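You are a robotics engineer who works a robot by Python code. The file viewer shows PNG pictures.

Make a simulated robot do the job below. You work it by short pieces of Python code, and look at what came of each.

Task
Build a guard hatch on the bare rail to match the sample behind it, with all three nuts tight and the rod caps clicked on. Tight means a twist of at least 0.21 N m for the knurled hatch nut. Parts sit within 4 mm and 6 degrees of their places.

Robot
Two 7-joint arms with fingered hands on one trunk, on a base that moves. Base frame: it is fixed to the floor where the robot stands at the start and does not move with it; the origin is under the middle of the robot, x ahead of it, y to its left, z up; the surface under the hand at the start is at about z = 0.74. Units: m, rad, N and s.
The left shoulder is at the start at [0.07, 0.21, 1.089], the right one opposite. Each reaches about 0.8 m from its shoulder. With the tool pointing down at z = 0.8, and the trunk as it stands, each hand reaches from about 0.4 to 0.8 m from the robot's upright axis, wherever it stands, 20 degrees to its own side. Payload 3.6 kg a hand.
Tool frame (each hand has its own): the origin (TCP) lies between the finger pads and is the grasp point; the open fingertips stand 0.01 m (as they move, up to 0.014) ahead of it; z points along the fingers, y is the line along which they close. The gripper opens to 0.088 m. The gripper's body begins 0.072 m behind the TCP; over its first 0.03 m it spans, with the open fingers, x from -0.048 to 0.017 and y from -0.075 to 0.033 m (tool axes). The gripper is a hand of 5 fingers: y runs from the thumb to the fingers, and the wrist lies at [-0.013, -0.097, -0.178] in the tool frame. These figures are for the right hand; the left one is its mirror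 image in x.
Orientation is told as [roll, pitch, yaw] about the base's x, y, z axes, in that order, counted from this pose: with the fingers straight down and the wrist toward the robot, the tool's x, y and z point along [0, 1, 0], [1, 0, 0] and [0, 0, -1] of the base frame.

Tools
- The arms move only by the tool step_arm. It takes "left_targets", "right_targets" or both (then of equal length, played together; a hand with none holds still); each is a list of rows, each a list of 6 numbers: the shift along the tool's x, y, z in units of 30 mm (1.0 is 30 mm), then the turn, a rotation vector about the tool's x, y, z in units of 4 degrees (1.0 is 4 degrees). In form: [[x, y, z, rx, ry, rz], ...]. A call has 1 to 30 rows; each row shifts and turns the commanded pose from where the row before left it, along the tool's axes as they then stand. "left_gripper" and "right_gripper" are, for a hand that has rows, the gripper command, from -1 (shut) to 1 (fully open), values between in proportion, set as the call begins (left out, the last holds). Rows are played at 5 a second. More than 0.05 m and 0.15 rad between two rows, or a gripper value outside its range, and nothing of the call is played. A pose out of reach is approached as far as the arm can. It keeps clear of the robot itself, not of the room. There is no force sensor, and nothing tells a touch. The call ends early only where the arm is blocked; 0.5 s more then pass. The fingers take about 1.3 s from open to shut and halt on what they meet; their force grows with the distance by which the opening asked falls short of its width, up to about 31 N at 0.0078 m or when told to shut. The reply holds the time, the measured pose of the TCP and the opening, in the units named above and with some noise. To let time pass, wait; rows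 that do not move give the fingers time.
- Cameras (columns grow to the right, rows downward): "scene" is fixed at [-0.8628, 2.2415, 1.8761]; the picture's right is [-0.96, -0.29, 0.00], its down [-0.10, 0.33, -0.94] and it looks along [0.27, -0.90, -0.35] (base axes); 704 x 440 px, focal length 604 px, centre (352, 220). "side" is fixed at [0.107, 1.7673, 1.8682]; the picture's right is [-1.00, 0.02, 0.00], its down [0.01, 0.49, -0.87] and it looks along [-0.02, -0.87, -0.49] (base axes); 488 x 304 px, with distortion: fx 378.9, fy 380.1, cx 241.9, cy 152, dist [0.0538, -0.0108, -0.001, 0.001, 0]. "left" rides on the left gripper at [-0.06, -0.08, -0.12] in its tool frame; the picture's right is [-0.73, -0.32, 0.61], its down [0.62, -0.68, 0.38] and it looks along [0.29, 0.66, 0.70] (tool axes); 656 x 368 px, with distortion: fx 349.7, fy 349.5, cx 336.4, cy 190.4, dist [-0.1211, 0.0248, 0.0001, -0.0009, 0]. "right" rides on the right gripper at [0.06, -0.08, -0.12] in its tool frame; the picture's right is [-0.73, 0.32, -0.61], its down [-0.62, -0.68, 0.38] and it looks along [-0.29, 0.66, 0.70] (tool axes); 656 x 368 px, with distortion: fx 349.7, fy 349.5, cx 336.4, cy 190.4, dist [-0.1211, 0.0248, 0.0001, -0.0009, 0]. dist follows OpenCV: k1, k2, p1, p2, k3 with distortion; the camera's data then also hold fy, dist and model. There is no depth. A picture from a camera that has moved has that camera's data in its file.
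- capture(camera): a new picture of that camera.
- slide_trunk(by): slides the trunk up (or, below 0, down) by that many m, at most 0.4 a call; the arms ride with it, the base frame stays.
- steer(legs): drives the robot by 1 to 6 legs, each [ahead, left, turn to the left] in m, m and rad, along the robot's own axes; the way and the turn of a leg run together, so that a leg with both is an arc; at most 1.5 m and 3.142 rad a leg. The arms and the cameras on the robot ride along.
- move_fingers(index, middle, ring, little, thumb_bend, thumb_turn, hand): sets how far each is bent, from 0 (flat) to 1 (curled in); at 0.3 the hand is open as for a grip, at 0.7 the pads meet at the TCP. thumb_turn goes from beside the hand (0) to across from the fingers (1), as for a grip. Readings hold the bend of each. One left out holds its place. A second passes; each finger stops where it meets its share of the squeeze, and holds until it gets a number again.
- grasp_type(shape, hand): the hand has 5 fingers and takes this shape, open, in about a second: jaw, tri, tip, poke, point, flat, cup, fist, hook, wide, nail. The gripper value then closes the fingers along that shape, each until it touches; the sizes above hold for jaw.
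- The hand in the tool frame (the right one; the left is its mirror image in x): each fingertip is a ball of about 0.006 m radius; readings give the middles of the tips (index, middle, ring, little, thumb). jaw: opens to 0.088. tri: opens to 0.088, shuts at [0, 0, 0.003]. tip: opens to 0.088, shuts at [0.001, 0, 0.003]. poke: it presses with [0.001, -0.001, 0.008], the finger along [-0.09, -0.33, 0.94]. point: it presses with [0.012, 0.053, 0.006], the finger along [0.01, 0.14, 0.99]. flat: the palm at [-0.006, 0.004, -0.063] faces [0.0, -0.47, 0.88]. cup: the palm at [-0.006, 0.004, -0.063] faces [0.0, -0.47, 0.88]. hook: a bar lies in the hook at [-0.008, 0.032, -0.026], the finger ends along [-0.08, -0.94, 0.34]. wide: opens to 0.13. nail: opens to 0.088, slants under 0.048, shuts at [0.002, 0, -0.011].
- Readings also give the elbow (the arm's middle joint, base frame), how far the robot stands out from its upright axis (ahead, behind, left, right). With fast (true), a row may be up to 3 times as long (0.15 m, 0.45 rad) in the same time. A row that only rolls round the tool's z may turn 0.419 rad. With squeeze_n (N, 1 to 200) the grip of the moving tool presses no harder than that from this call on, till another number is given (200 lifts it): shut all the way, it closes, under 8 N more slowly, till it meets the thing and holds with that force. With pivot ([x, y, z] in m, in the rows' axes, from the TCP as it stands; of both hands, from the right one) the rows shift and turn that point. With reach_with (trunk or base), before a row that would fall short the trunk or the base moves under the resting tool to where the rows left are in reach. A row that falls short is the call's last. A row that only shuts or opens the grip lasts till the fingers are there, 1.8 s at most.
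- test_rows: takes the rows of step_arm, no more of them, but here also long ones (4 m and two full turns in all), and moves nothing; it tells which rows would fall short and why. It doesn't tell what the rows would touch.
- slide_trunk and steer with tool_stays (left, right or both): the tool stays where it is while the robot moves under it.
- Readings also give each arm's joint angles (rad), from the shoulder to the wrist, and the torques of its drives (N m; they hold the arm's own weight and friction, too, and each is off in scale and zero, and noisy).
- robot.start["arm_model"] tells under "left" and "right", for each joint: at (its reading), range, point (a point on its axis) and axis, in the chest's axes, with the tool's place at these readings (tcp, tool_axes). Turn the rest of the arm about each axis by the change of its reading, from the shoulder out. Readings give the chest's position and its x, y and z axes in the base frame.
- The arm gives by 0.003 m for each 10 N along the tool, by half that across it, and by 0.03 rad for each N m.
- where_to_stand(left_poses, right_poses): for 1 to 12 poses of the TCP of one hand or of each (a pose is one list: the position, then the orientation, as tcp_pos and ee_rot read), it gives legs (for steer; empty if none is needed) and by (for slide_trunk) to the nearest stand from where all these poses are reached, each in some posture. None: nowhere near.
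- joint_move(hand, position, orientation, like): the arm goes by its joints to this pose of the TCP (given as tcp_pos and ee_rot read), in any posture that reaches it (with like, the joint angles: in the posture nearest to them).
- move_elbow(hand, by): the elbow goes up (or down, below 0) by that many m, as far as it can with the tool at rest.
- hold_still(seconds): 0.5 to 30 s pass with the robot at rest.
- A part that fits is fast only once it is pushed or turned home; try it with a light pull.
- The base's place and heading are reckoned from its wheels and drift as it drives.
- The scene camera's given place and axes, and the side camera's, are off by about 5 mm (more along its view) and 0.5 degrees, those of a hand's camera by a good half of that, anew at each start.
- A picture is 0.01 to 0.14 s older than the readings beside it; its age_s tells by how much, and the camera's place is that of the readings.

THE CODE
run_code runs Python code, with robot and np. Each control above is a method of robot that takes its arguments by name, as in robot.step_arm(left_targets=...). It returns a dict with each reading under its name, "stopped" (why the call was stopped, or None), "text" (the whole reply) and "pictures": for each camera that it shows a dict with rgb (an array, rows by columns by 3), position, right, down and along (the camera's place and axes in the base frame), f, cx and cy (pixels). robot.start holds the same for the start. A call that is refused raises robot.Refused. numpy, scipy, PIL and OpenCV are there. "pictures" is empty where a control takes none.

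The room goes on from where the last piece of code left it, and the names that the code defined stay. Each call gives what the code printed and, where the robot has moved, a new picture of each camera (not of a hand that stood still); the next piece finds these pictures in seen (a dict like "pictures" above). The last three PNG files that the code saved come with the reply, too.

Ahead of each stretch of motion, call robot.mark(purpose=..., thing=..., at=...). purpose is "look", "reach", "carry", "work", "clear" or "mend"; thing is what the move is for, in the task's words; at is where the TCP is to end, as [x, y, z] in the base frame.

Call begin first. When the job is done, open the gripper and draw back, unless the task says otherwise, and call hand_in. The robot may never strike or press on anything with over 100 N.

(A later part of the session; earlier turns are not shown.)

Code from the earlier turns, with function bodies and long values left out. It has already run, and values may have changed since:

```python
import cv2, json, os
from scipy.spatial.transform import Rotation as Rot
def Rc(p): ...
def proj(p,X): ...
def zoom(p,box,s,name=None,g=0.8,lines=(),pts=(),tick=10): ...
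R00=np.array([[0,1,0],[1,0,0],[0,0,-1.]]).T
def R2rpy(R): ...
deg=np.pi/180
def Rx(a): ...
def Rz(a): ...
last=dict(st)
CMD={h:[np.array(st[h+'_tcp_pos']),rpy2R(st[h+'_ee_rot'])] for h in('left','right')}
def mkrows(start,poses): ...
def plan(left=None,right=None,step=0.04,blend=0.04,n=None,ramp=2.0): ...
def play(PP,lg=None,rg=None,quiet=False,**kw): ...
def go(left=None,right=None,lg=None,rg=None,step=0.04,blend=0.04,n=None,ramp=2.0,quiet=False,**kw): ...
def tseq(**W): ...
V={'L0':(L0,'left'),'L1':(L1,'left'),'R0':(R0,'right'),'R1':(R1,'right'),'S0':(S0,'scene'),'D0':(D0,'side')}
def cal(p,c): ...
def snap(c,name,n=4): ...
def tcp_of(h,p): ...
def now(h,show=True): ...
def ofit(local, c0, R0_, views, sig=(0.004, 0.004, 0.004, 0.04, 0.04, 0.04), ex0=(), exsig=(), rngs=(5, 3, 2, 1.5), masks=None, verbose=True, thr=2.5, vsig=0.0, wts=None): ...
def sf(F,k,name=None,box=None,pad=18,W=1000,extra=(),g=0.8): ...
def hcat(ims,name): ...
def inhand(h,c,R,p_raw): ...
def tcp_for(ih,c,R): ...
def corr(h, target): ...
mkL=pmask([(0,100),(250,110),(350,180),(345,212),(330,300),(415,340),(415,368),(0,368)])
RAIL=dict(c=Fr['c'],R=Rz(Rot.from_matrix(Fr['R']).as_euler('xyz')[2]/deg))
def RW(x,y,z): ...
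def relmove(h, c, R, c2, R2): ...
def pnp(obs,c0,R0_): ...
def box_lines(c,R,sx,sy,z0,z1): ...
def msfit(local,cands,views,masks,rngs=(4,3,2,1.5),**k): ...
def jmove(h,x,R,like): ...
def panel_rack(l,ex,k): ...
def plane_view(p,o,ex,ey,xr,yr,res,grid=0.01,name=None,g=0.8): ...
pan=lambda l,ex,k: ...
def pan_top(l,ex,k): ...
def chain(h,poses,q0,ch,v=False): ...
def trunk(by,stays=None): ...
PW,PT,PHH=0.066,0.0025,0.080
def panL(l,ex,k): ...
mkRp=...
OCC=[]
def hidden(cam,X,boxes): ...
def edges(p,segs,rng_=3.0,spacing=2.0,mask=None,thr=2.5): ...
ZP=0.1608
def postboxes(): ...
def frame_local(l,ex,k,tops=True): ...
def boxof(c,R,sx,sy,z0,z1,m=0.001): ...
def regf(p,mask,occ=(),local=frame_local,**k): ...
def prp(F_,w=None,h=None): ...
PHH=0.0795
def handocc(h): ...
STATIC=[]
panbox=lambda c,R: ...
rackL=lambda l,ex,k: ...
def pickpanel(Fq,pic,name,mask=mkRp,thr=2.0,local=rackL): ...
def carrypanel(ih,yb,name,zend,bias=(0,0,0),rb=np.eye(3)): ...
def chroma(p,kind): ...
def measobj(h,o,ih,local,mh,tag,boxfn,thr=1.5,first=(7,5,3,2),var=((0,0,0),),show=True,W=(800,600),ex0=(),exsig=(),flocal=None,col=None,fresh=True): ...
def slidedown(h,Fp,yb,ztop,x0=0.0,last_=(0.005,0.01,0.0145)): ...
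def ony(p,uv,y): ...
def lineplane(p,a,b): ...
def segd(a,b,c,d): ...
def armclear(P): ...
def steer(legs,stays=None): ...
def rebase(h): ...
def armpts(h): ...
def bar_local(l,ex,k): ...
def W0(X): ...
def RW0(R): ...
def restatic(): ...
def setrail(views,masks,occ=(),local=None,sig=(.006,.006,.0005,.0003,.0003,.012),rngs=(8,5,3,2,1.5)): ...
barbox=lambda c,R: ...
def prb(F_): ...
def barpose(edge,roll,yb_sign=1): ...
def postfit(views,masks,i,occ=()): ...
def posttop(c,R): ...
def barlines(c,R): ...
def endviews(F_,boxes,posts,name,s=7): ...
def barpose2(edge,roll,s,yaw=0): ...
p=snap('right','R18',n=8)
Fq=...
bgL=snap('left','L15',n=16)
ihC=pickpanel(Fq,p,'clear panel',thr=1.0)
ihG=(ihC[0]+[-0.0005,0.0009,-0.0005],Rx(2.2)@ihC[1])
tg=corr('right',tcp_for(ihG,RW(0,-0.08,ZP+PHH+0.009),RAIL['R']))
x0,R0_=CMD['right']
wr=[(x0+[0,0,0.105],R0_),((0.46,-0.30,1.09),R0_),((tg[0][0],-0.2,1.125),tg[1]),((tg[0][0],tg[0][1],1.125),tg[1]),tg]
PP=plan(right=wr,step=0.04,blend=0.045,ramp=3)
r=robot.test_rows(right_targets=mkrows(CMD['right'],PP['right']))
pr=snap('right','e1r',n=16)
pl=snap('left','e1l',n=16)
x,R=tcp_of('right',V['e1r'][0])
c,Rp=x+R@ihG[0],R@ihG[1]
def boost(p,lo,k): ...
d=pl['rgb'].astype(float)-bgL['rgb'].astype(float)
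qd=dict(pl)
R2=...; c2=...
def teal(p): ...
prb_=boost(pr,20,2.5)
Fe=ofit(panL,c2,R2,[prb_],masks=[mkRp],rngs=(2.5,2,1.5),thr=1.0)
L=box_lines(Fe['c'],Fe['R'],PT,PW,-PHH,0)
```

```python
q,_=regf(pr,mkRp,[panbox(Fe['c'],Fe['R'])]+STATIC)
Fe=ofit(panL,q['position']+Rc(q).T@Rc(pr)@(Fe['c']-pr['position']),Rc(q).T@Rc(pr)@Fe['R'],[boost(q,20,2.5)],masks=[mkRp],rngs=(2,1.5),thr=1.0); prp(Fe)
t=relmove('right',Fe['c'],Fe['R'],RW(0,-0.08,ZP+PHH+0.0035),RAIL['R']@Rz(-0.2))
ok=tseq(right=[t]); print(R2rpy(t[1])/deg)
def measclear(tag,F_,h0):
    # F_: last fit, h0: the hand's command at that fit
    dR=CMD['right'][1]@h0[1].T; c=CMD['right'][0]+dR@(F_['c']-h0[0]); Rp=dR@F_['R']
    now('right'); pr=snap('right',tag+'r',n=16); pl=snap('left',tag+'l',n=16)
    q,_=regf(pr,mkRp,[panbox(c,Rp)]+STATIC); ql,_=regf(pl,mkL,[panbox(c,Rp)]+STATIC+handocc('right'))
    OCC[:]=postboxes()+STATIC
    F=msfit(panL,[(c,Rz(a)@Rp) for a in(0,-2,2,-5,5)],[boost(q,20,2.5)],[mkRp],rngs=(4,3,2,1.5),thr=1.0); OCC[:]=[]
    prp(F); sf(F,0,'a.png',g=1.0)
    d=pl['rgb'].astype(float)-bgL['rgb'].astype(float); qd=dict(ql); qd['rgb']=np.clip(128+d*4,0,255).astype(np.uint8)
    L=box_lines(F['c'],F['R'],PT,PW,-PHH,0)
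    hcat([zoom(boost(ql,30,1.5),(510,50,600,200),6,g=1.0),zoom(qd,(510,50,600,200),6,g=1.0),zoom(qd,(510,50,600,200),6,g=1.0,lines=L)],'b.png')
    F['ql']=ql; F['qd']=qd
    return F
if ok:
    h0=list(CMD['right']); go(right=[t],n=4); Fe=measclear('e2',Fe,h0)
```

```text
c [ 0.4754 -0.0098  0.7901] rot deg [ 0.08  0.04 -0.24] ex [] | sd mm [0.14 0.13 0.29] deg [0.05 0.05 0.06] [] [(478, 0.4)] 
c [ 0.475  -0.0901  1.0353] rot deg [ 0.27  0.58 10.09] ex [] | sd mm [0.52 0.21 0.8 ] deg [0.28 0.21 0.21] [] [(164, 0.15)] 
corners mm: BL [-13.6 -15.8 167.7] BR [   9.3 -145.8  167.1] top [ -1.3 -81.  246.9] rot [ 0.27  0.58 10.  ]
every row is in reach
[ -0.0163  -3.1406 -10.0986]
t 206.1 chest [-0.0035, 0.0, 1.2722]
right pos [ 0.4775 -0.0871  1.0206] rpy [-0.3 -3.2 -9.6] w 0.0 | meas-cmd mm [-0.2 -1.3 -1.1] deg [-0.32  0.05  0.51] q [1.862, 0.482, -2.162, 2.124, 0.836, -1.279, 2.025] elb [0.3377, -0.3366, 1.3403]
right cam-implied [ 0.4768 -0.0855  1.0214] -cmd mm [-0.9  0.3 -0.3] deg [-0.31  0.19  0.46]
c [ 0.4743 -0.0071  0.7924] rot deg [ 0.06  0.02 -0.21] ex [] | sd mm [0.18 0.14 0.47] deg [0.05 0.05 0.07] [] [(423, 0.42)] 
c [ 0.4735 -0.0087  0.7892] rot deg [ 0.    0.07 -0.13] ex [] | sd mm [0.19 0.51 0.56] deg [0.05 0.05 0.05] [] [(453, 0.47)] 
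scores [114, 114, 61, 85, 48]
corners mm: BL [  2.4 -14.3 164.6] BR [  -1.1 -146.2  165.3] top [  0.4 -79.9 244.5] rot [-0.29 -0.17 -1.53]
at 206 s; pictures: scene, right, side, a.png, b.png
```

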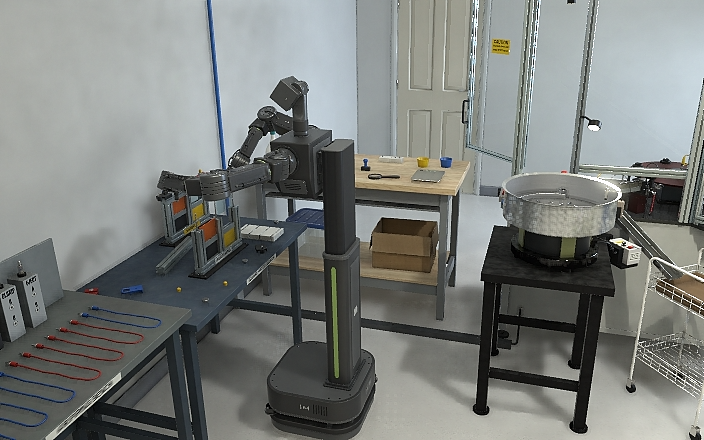

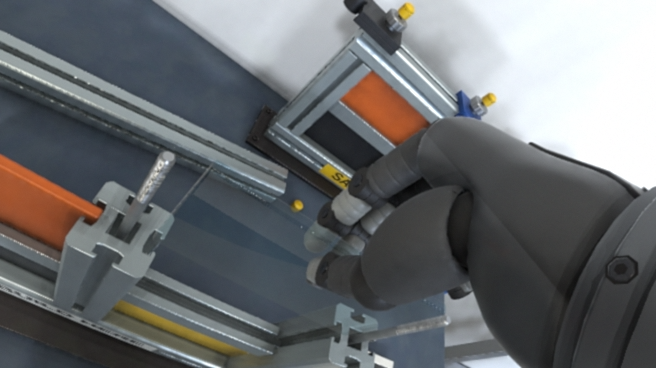

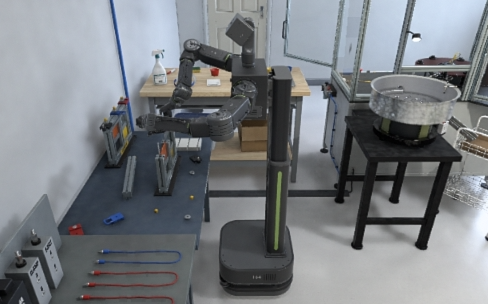

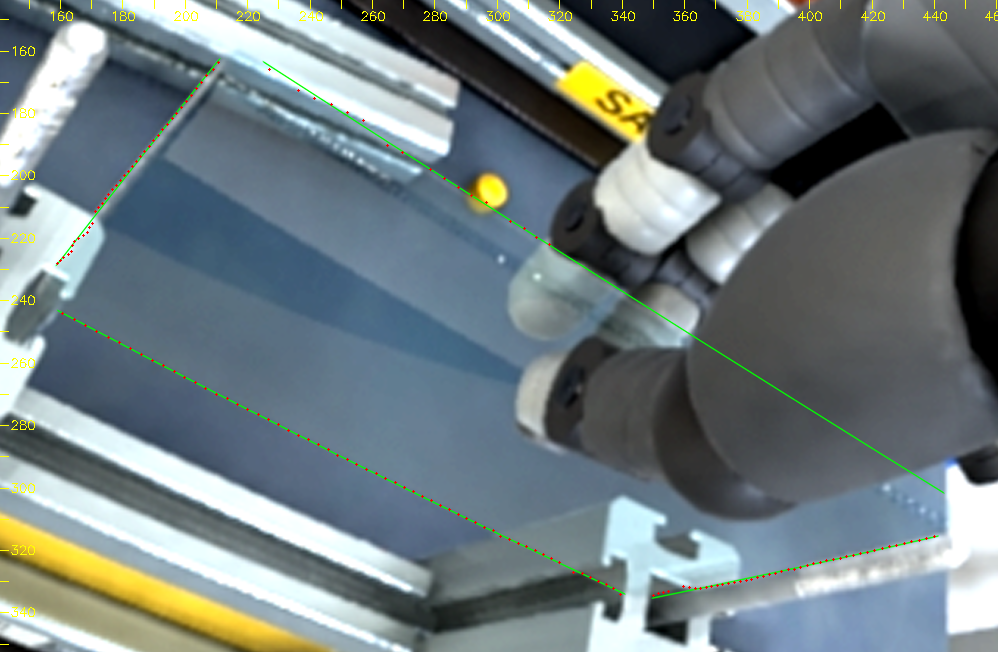

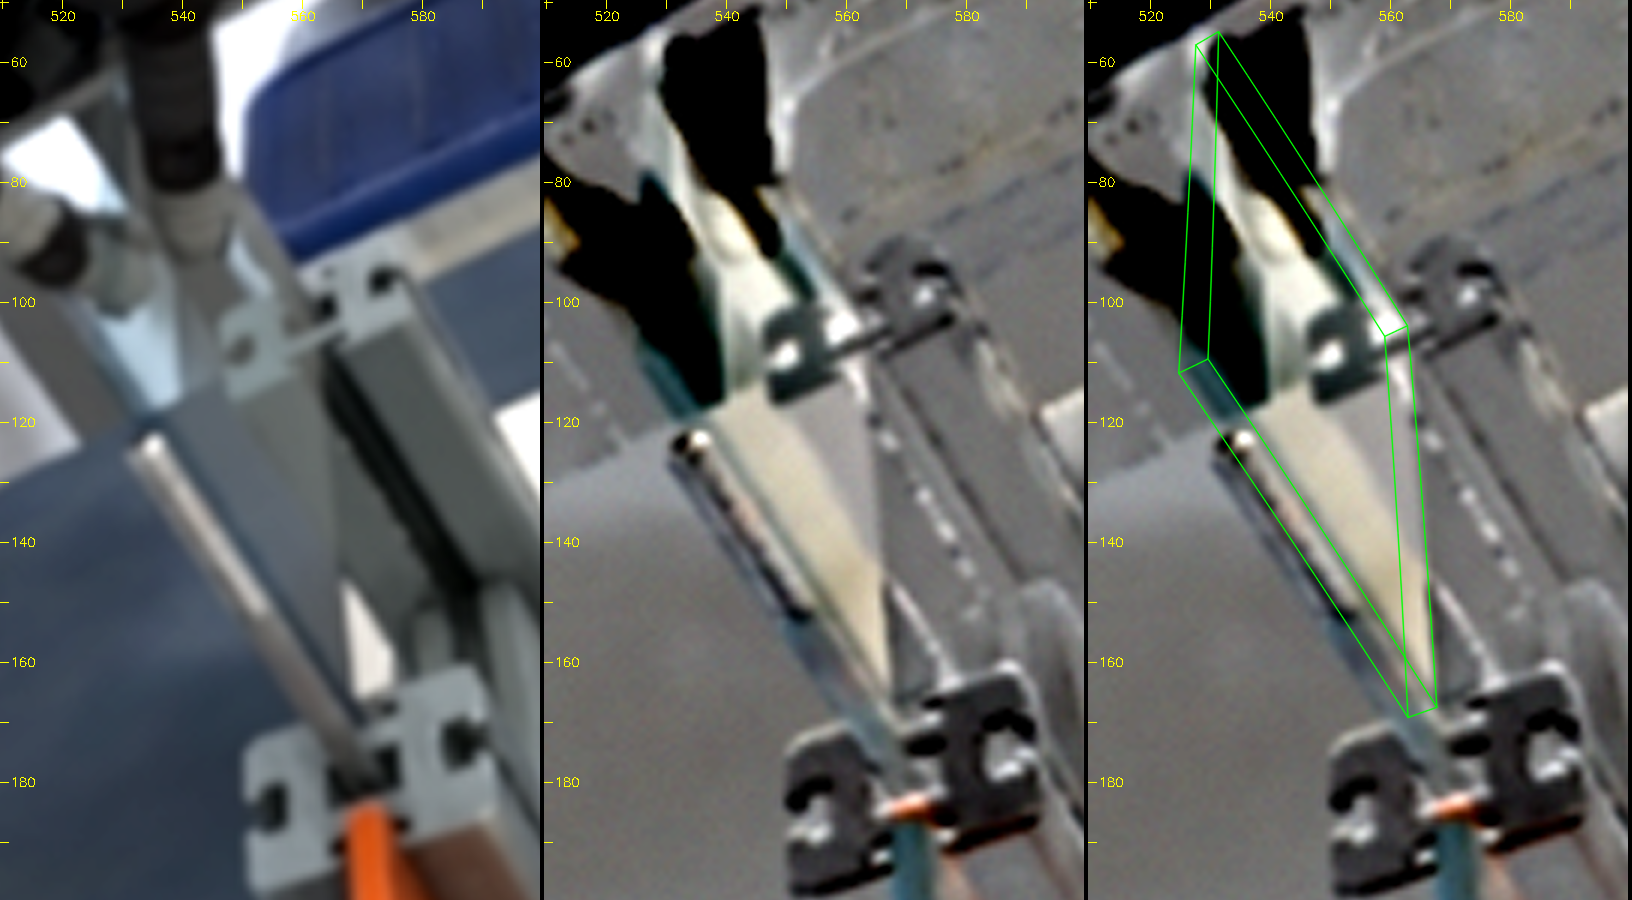

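```python
t=relmove('right',Fe['c'],Fe['R'],RW(-0.0002,-0.0799,ZP+PHH+0.002),RAIL['R']@Rz(0.3))
h0=list(CMD['right']); go(right=[t],n=2); Fe=measclear('e3',Fe,h0)
```

```text
t 206.9 chest [-0.0035, -0.0004, 1.2722]
right pos [ 0.4778 -0.0869  1.0182] rpy [ 0.1 -2.7 -8. ] w 0.0 | meas-cmd mm [ 0.8 -1.1 -1.3] deg [-0.15  0.26  0.31] q [1.859, 0.497, -2.166, 2.128, 0.82, -1.25, 2.002] elb [0.3345, -0.3358, 1.3347]
right cam-implied [ 0.477  -0.0873  1.0199] -cmd mm [ 0.1 -1.6  0.4] deg [0.01 0.23 0.44]
c [ 0.4752 -0.0089  0.7927] rot deg [ 0.08  0.01 -0.23] ex [] | sd mm [0.17 0.13 0.42] deg [0.05 0.05 0.06] [] [(437, 0.35)] 
c [ 0.4736 -0.0087  0.7892] rot deg [ 0.    0.06 -0.13] ex [] | sd mm [0.19 0.5  0.56] deg [0.05 0.05 0.05] [] [(447, 0.46)] 
scores [99, 104, 104, 77, 57]
corners mm: BL [ -3.2 -13.5 168.3] BR [  -1.2 -145.5  169.6] top [ -3.4 -78.7 248.4] rot [-0.58 -0.85  0.85]
at 207 s; pictures: scene, side, a.png, b.png
```

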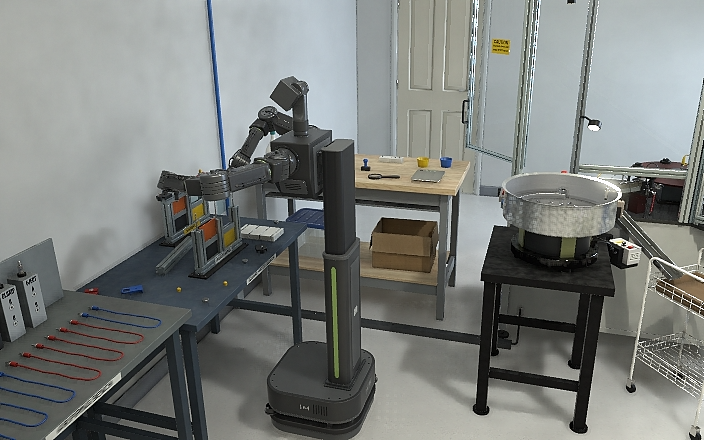

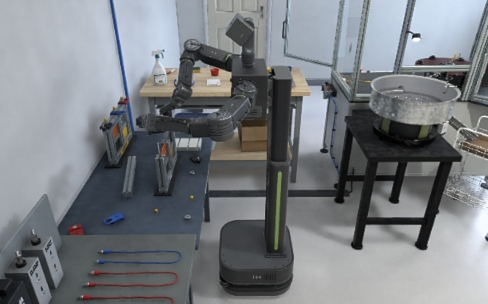

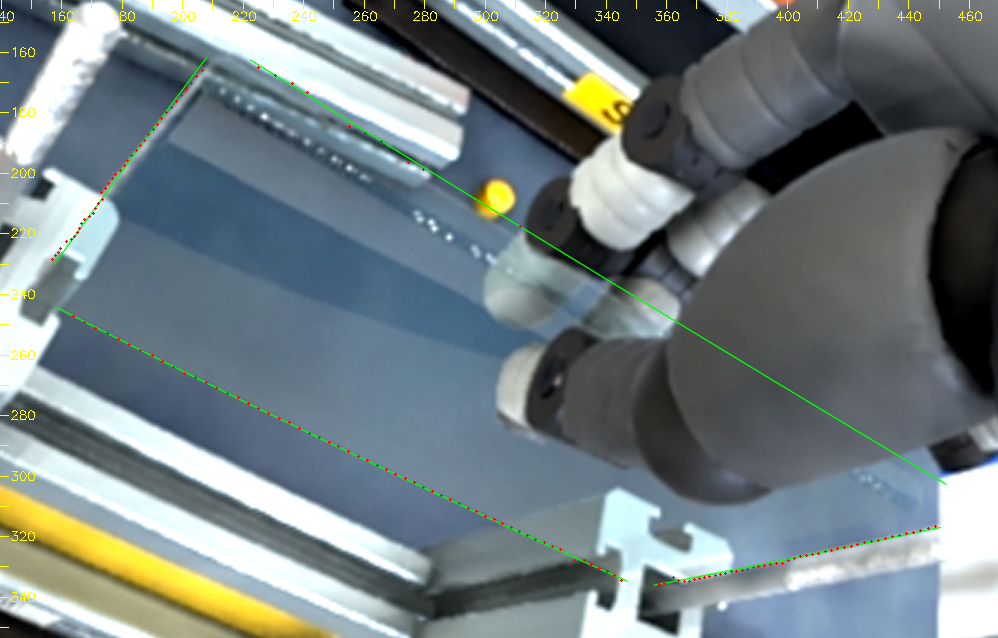

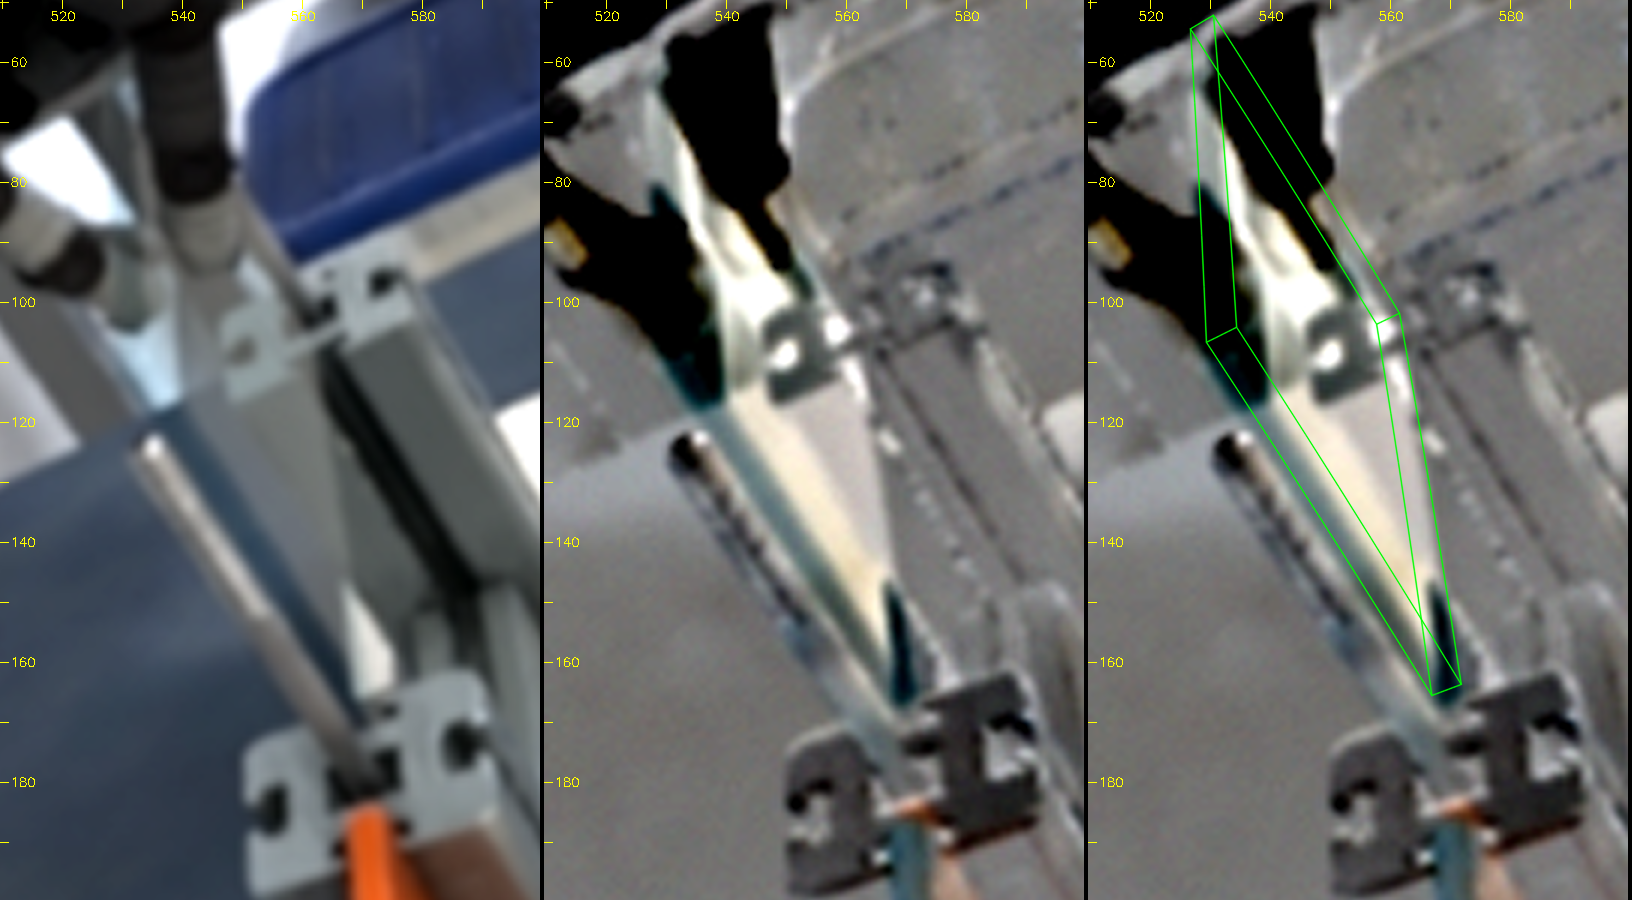

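```python
def clearfit(tag,ih,rngs=(2,1.5),show=True):
    pr=cal(*V[tag+'r']); x,R=tcp_of('right',V[tag+'r'][0]); c,Rp=x+R@ih[0],R@ih[1]
    q,_=regf(pr,mkRp,[panbox(c,Rp)]+STATIC); dR=Rc(q).T@Rc(pr)
    m=mkRp.copy(); uv=proj(q,[RW(0,-0.16,ZP),RW(0,-0.16,0.24)]); cv2.line(m,tuple(np.round(uv[0]).astype(int).tolist()),tuple(np.round(uv[1]).astype(int).tolist()),1,15)
    OCC[:]=postboxes()+STATIC
    F=ofit(panL,q['position']+dR@(c-pr['position']),dR@Rp,[boost(q,20,2.5)],masks=[m],rngs=rngs,thr=0.8,sig=(.001,.001,.001,.01,.01,.03)); OCC[:]=[]
    prp(F); ih2=inhand('right',pr['position']+dR.T@(F['c']-q['position']),dR.T@F['R'],V[tag+'r'][0])
    print('in hand',np.round(ih2[0]*1e3,1),np.round(Rot.from_matrix(R00@ih2[1]).as_euler('xyz')/deg,2))
    if show:
        sf(F,0,'a.png',g=1.0)
        pl=cal(*V[tag+'l']); ql,_=regf(pl,mkL,[panbox(c,Rp)]+STATIC+handocc('right'))
        d=pl['rgb'].astype(float)-bgL['rgb'].astype(float); qd=dict(ql); qd['rgb']=np.clip(128+d*4,0,255).astype(np.uint8)
        L=box_lines(F['c'],F['R'],PT,PW,-PHH,0)
        hcat([zoom(boost(ql,30,1.5),(510,50,600,200),6,g=1.0),zoom(qd,(510,50,600,200),6,g=1.0),zoom(qd,(510,50,600,200),6,g=1.0,lines=L)],'b.png')
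    return F,ih2
pr1=cal(*V['e1r'])
F_=ofit(panL,c2,R2,[boost(pr1,20,2.5)],masks=[mkRp],rngs=(2.5,2,1.5),thr=1.0); ih1=inhand('right',F_['c'],F_['R'],V['e1r'][0])
print('e1',np.round(ih1[0]*1e3,1),np.round(Rot.from_matrix(R00@ih1[1]).as_euler('xyz')/deg,2))
_,ih2=clearfit('e2',(ih1[0],Rz(1.0)@ih1[1]),rngs=(3,2,1.5),show=False)
Fe,ihC=clearfit('e3',ih2,rngs=(2.5,2,1.5))
```

```text
c [ 0.4739 -0.0911  1.0368] rot deg [0.37 0.62 9.75] ex [] | sd mm [0.52 0.21 0.8 ] deg [0.28 0.21 0.21] [] [(164, 0.15)] 
e1 [ -2.5  -0.3 -13.4] [0.54 2.97 9.37]
c [ 0.4743 -0.0071  0.7924] rot deg [ 0.06  0.02 -0.17] ex [] | sd mm [0.19 0.14 0.48] deg [0.05 0.05 0.07] [] [(381, 0.45)] 
c [ 0.4778 -0.0891  1.0313] rot deg [-0.2   0.2  -1.44] ex [] | sd mm [0.56 0.18 0.73] deg [0.25 0.26 0.23] [] [(118, 0.19)] 
corners mm: BL [  3.1 -14.4 163.1] BR [  -0.5 -146.3  163.6] top [  1.6 -80.1 242.8] rot [-0.2   0.2  -1.54]
in hand [ -2.2  -0.1 -13.8] [0.62 3.15 7.94]
c [ 0.4751 -0.0089  0.7928] rot deg [ 0.07  0.   -0.21] ex [] | sd mm [0.17 0.14 0.43] deg [0.05 0.05 0.07] [] [(437, 0.36)] 
c [ 0.4771 -0.0896  1.0291] rot deg [ 0.94 -0.05  1.63] ex [] | sd mm [0.41 0.16 0.58] deg [0.26 0.2  0.18] [] [(153, 0.18)] 
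corners mm: BL [ -0.9 -13.3 162.3] BR [   2.6 -145.2  160.1] top [  0.8 -80.6 240.7] rot [ 0.94 -0.05  1.53]
in hand [ -2.5  -0.4 -13.6] [1.22 2.66 9.16]
c [ 0.4736 -0.0087  0.7892] rot deg [ 0.    0.06 -0.13] ex [] | sd mm [0.19 0.5  0.56] deg [0.05 0.05 0.05] [] [(448, 0.46)]
at 207 s; pictures: a.png, b.png
```

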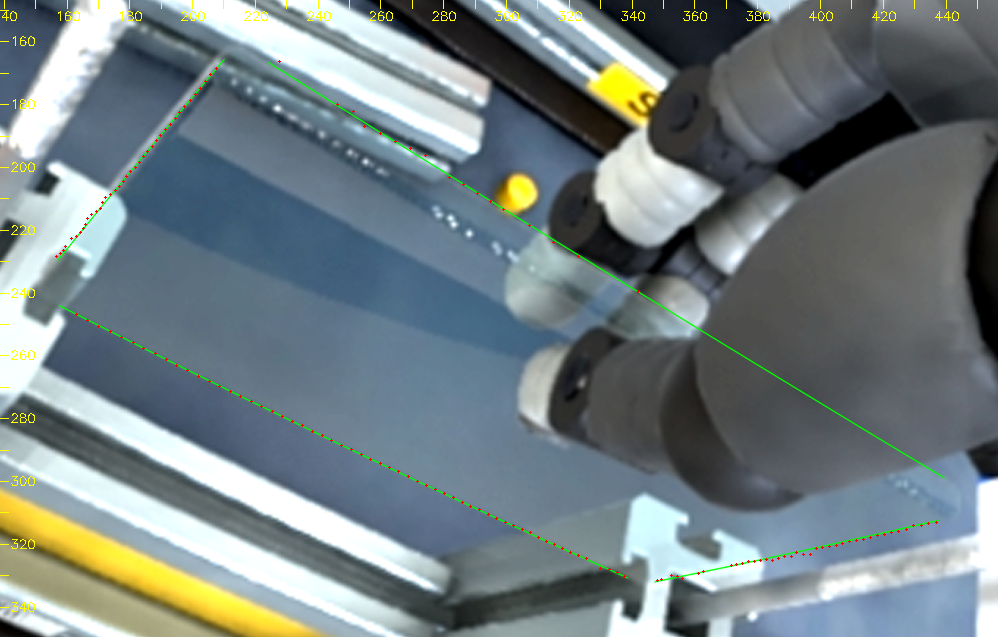

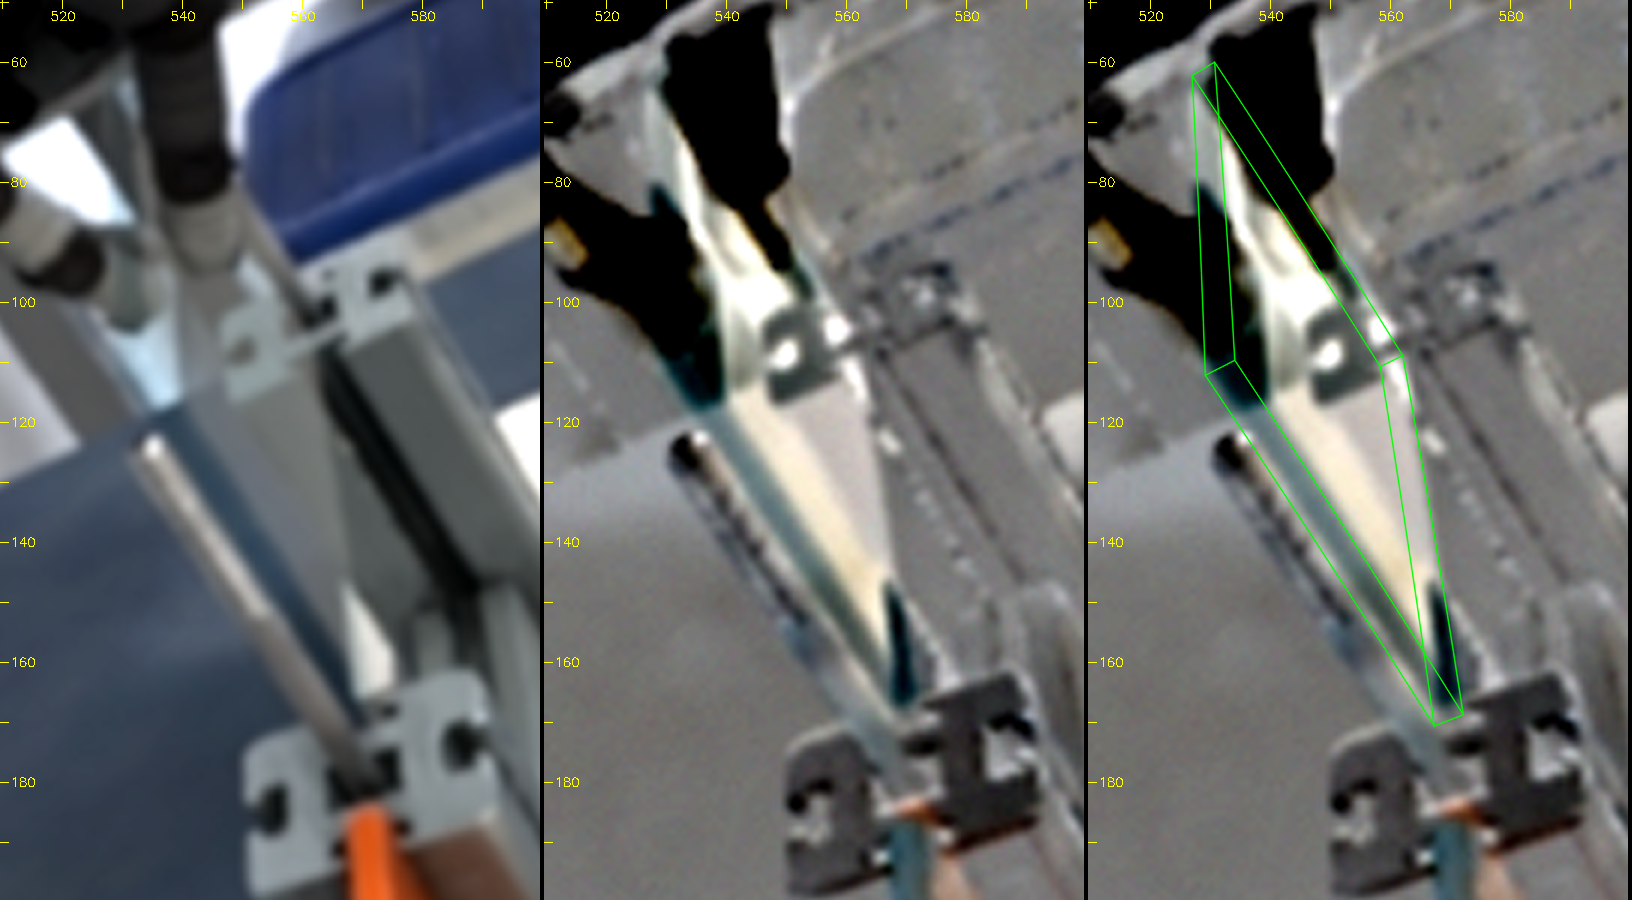

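```python
def cleardiff(tag,c,Rp):
    pl=cal(*V[tag+'l']); ql,_=regf(pl,mkL,[panbox(c,Rp)]+STATIC+handocc('right'))
    a=bgL['rgb'].astype(np.float32); b=pl['rgb'].astype(np.float32)
    # sub-pixel shift between the background and the new picture, from a patch without the hand
    g=lambda im:cv2.cvtColor(im,cv2.COLOR_RGB2GRAY)[160:368,540:656]
    W_=np.eye(2,3,dtype=np.float32); cc,W_=cv2.findTransformECC(g(b),g(a),W_,cv2.MOTION_TRANSLATION,(3,100,1e-6),None,1); print('shift',W_[:,2])
    a=cv2.warpAffine(a,W_,(656,368),flags=cv2.INTER_CUBIC|cv2.WARP_INVERSE_MAP)
    qd=dict(ql); qd['rgb']=np.clip(128+(b-a)*4,0,255).astype(np.uint8); return ql,qd
ql,qd=cleardiff('e3',Fe['c'],Fe['R'])
PTs=[(l,(255,255,0)) for i in(0,-1) for l in posttop(RW(0,0.16*i,ZP),RAIL['R'])]
L=box_lines(Fe['c'],Fe['R'],PT,PW,-PHH,0)
hcat([zoom(boost(ql,30,1.5),(535,85,600,200),9,g=1.0,lines=PTs),zoom(qd,(535,85,600,200),9,g=1.0),zoom(qd,(535,85,600,200),9,g=1.0,lines=L+PTs)],'b.png')
q=Fe['views'][0]
hcat([zoom(boost(cal(*V['e3r']),40,2),(125,190,205,270),9,g=1.0),zoom(boost(cal(*V['e3r']),40,2),(315,290,395,368),9,g=1.0)],'a.png')
hcat([zoom(q,(125,190,205,270),9,g=1.0,lines=L+PTs),zoom(q,(315,290,395,368),9,g=1.0,lines=L+PTs)],'c.png')
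```

```text
c [ 0.4736 -0.0087  0.7892] rot deg [ 0.    0.06 -0.13] ex [] | sd mm [0.18 0.5  0.55] deg [0.05 0.05 0.05] [] [(450, 0.46)] 
shift [-0.219   0.8956]
at 207 s; pictures: b.png, a.png, c.png
```

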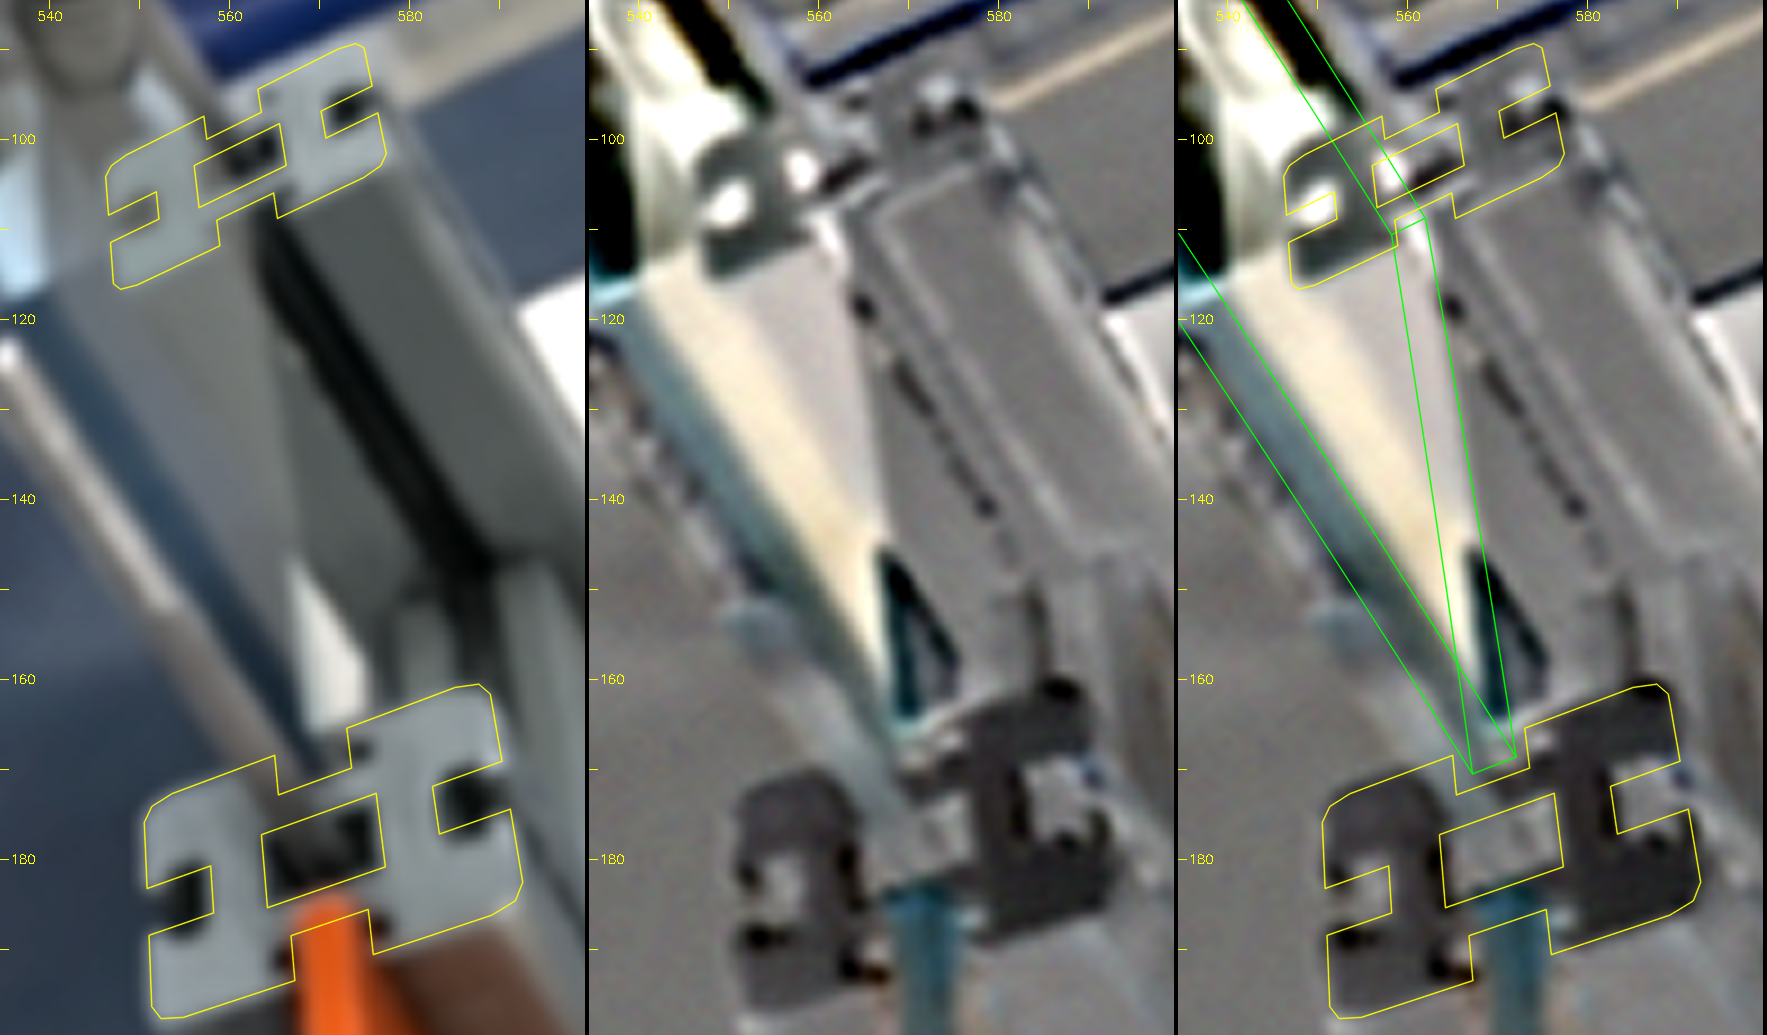

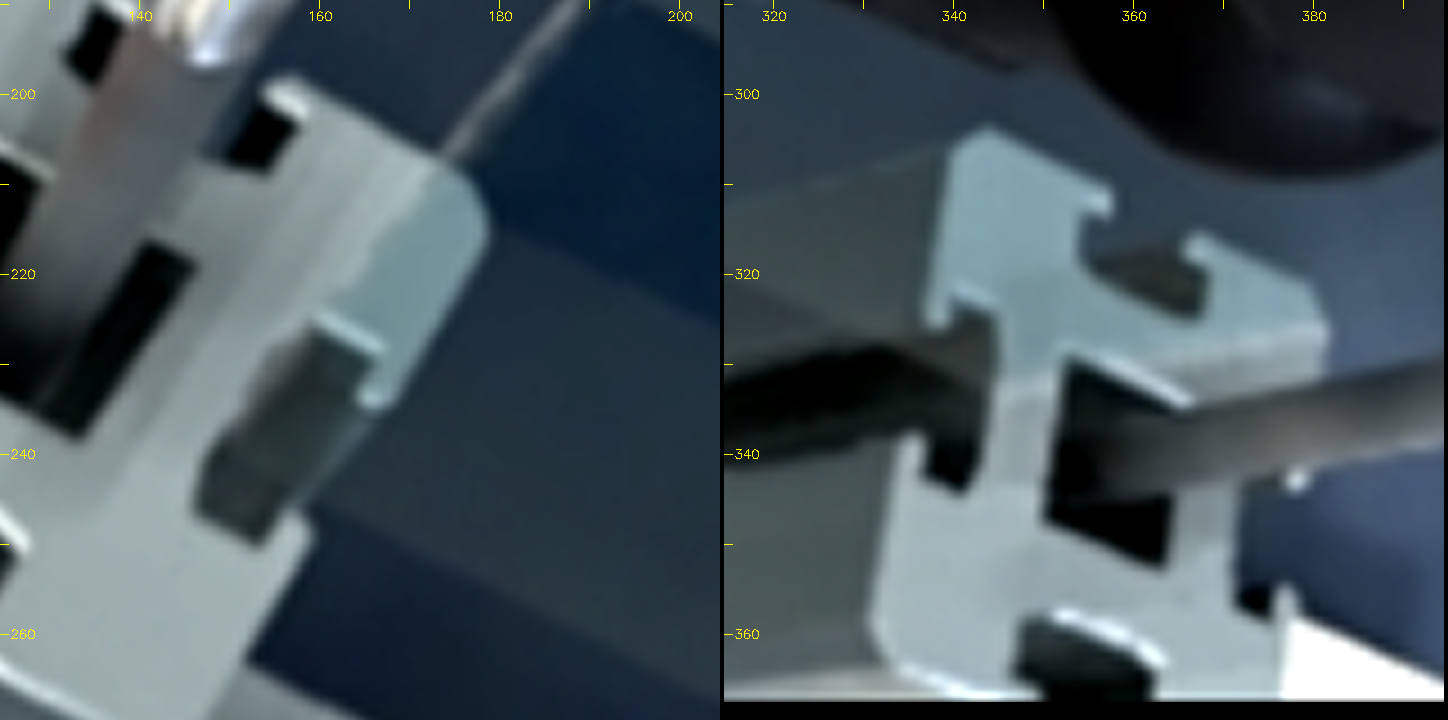

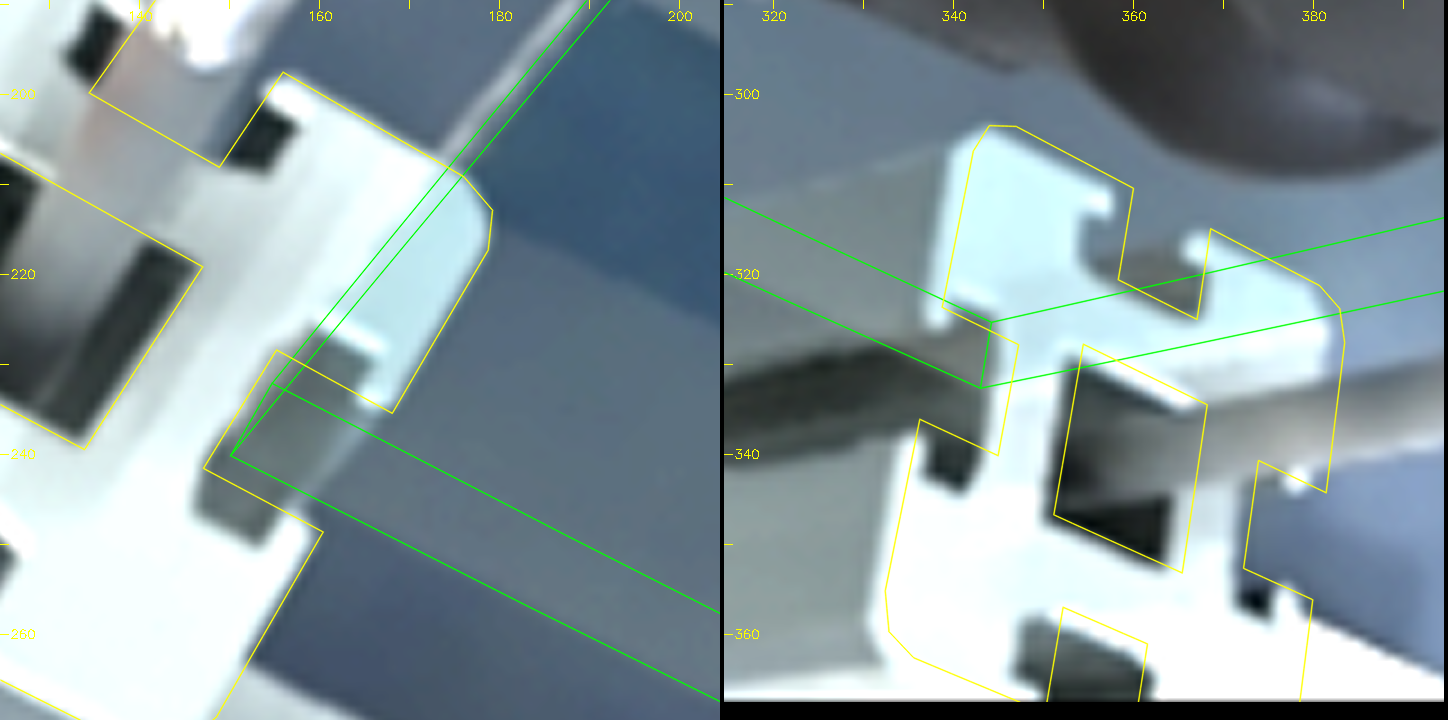

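```python
c=Fe['c']; R2_=Rx(-0.55)@Rz(-1.3)@Fe['R']
t=relmove('right',c,Fe['R'],c+[-0.0009,0.0005,0],R2_)
play({'right':[t]+[(t[0]+[0,0,-z],t[1]) for z in(0.001,0.004,0.009,0.016)]})
now('right'); snap('right','e4r',n=16); snap('left','e4l',n=16)
Fe,ihC=clearfit('e4',ihC,rngs=(4,3,2,1.5))
```

```text
t 208.5 chest [-0.0078, 0.0009, 1.2719]
right pos [ 0.4762 -0.0839  1.0125] rpy [-0.4 -3.3 -9.2] w 0.0006 | meas-cmd mm [0.  1.5 9. ] deg [-0.14 -0.22  0.38] q [1.829, 0.475, -2.164, 2.107, 0.806, -1.278, 2.028] elb [0.3384, -0.3332, 1.3326]
right cam-implied [ 0.4765 -0.0848  1.0112] -cmd mm [0.3 0.6 7.7] deg [-0.12 -0.22  0.34]
c [ 0.4757 -0.0085  0.7901] rot deg [ 0.09  0.02 -0.22] ex [] | sd mm [0.17 0.13 0.4 ] deg [0.04 0.05 0.06] [] [(461, 0.39)] 
c [ 0.4759 -0.0883  1.0229] rot deg [-0.45 -1.05  0.62] ex [] | sd mm [0.46 0.19 0.7 ] deg [0.26 0.27 0.23] [] [(111, 0.5)] 
corners mm: BL [  0.5 -13.8 154.5] BR [   1.7 -145.8  155.5] top [ -0.4 -79.2 234.5] rot [-0.45 -1.05  0.53]
in hand [ -3.5  -0.1 -13.3] [0.56 2.11 9.54]
c [ 0.4747 -0.0081  0.7871] rot deg [ 0.    0.05 -0.07] ex [] | sd mm [0.19 0.51 0.57] deg [0.05 0.05 0.05] [] [(459, 0.53)]
at 208 s; pictures: scene, right, side, a.png, b.png
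```

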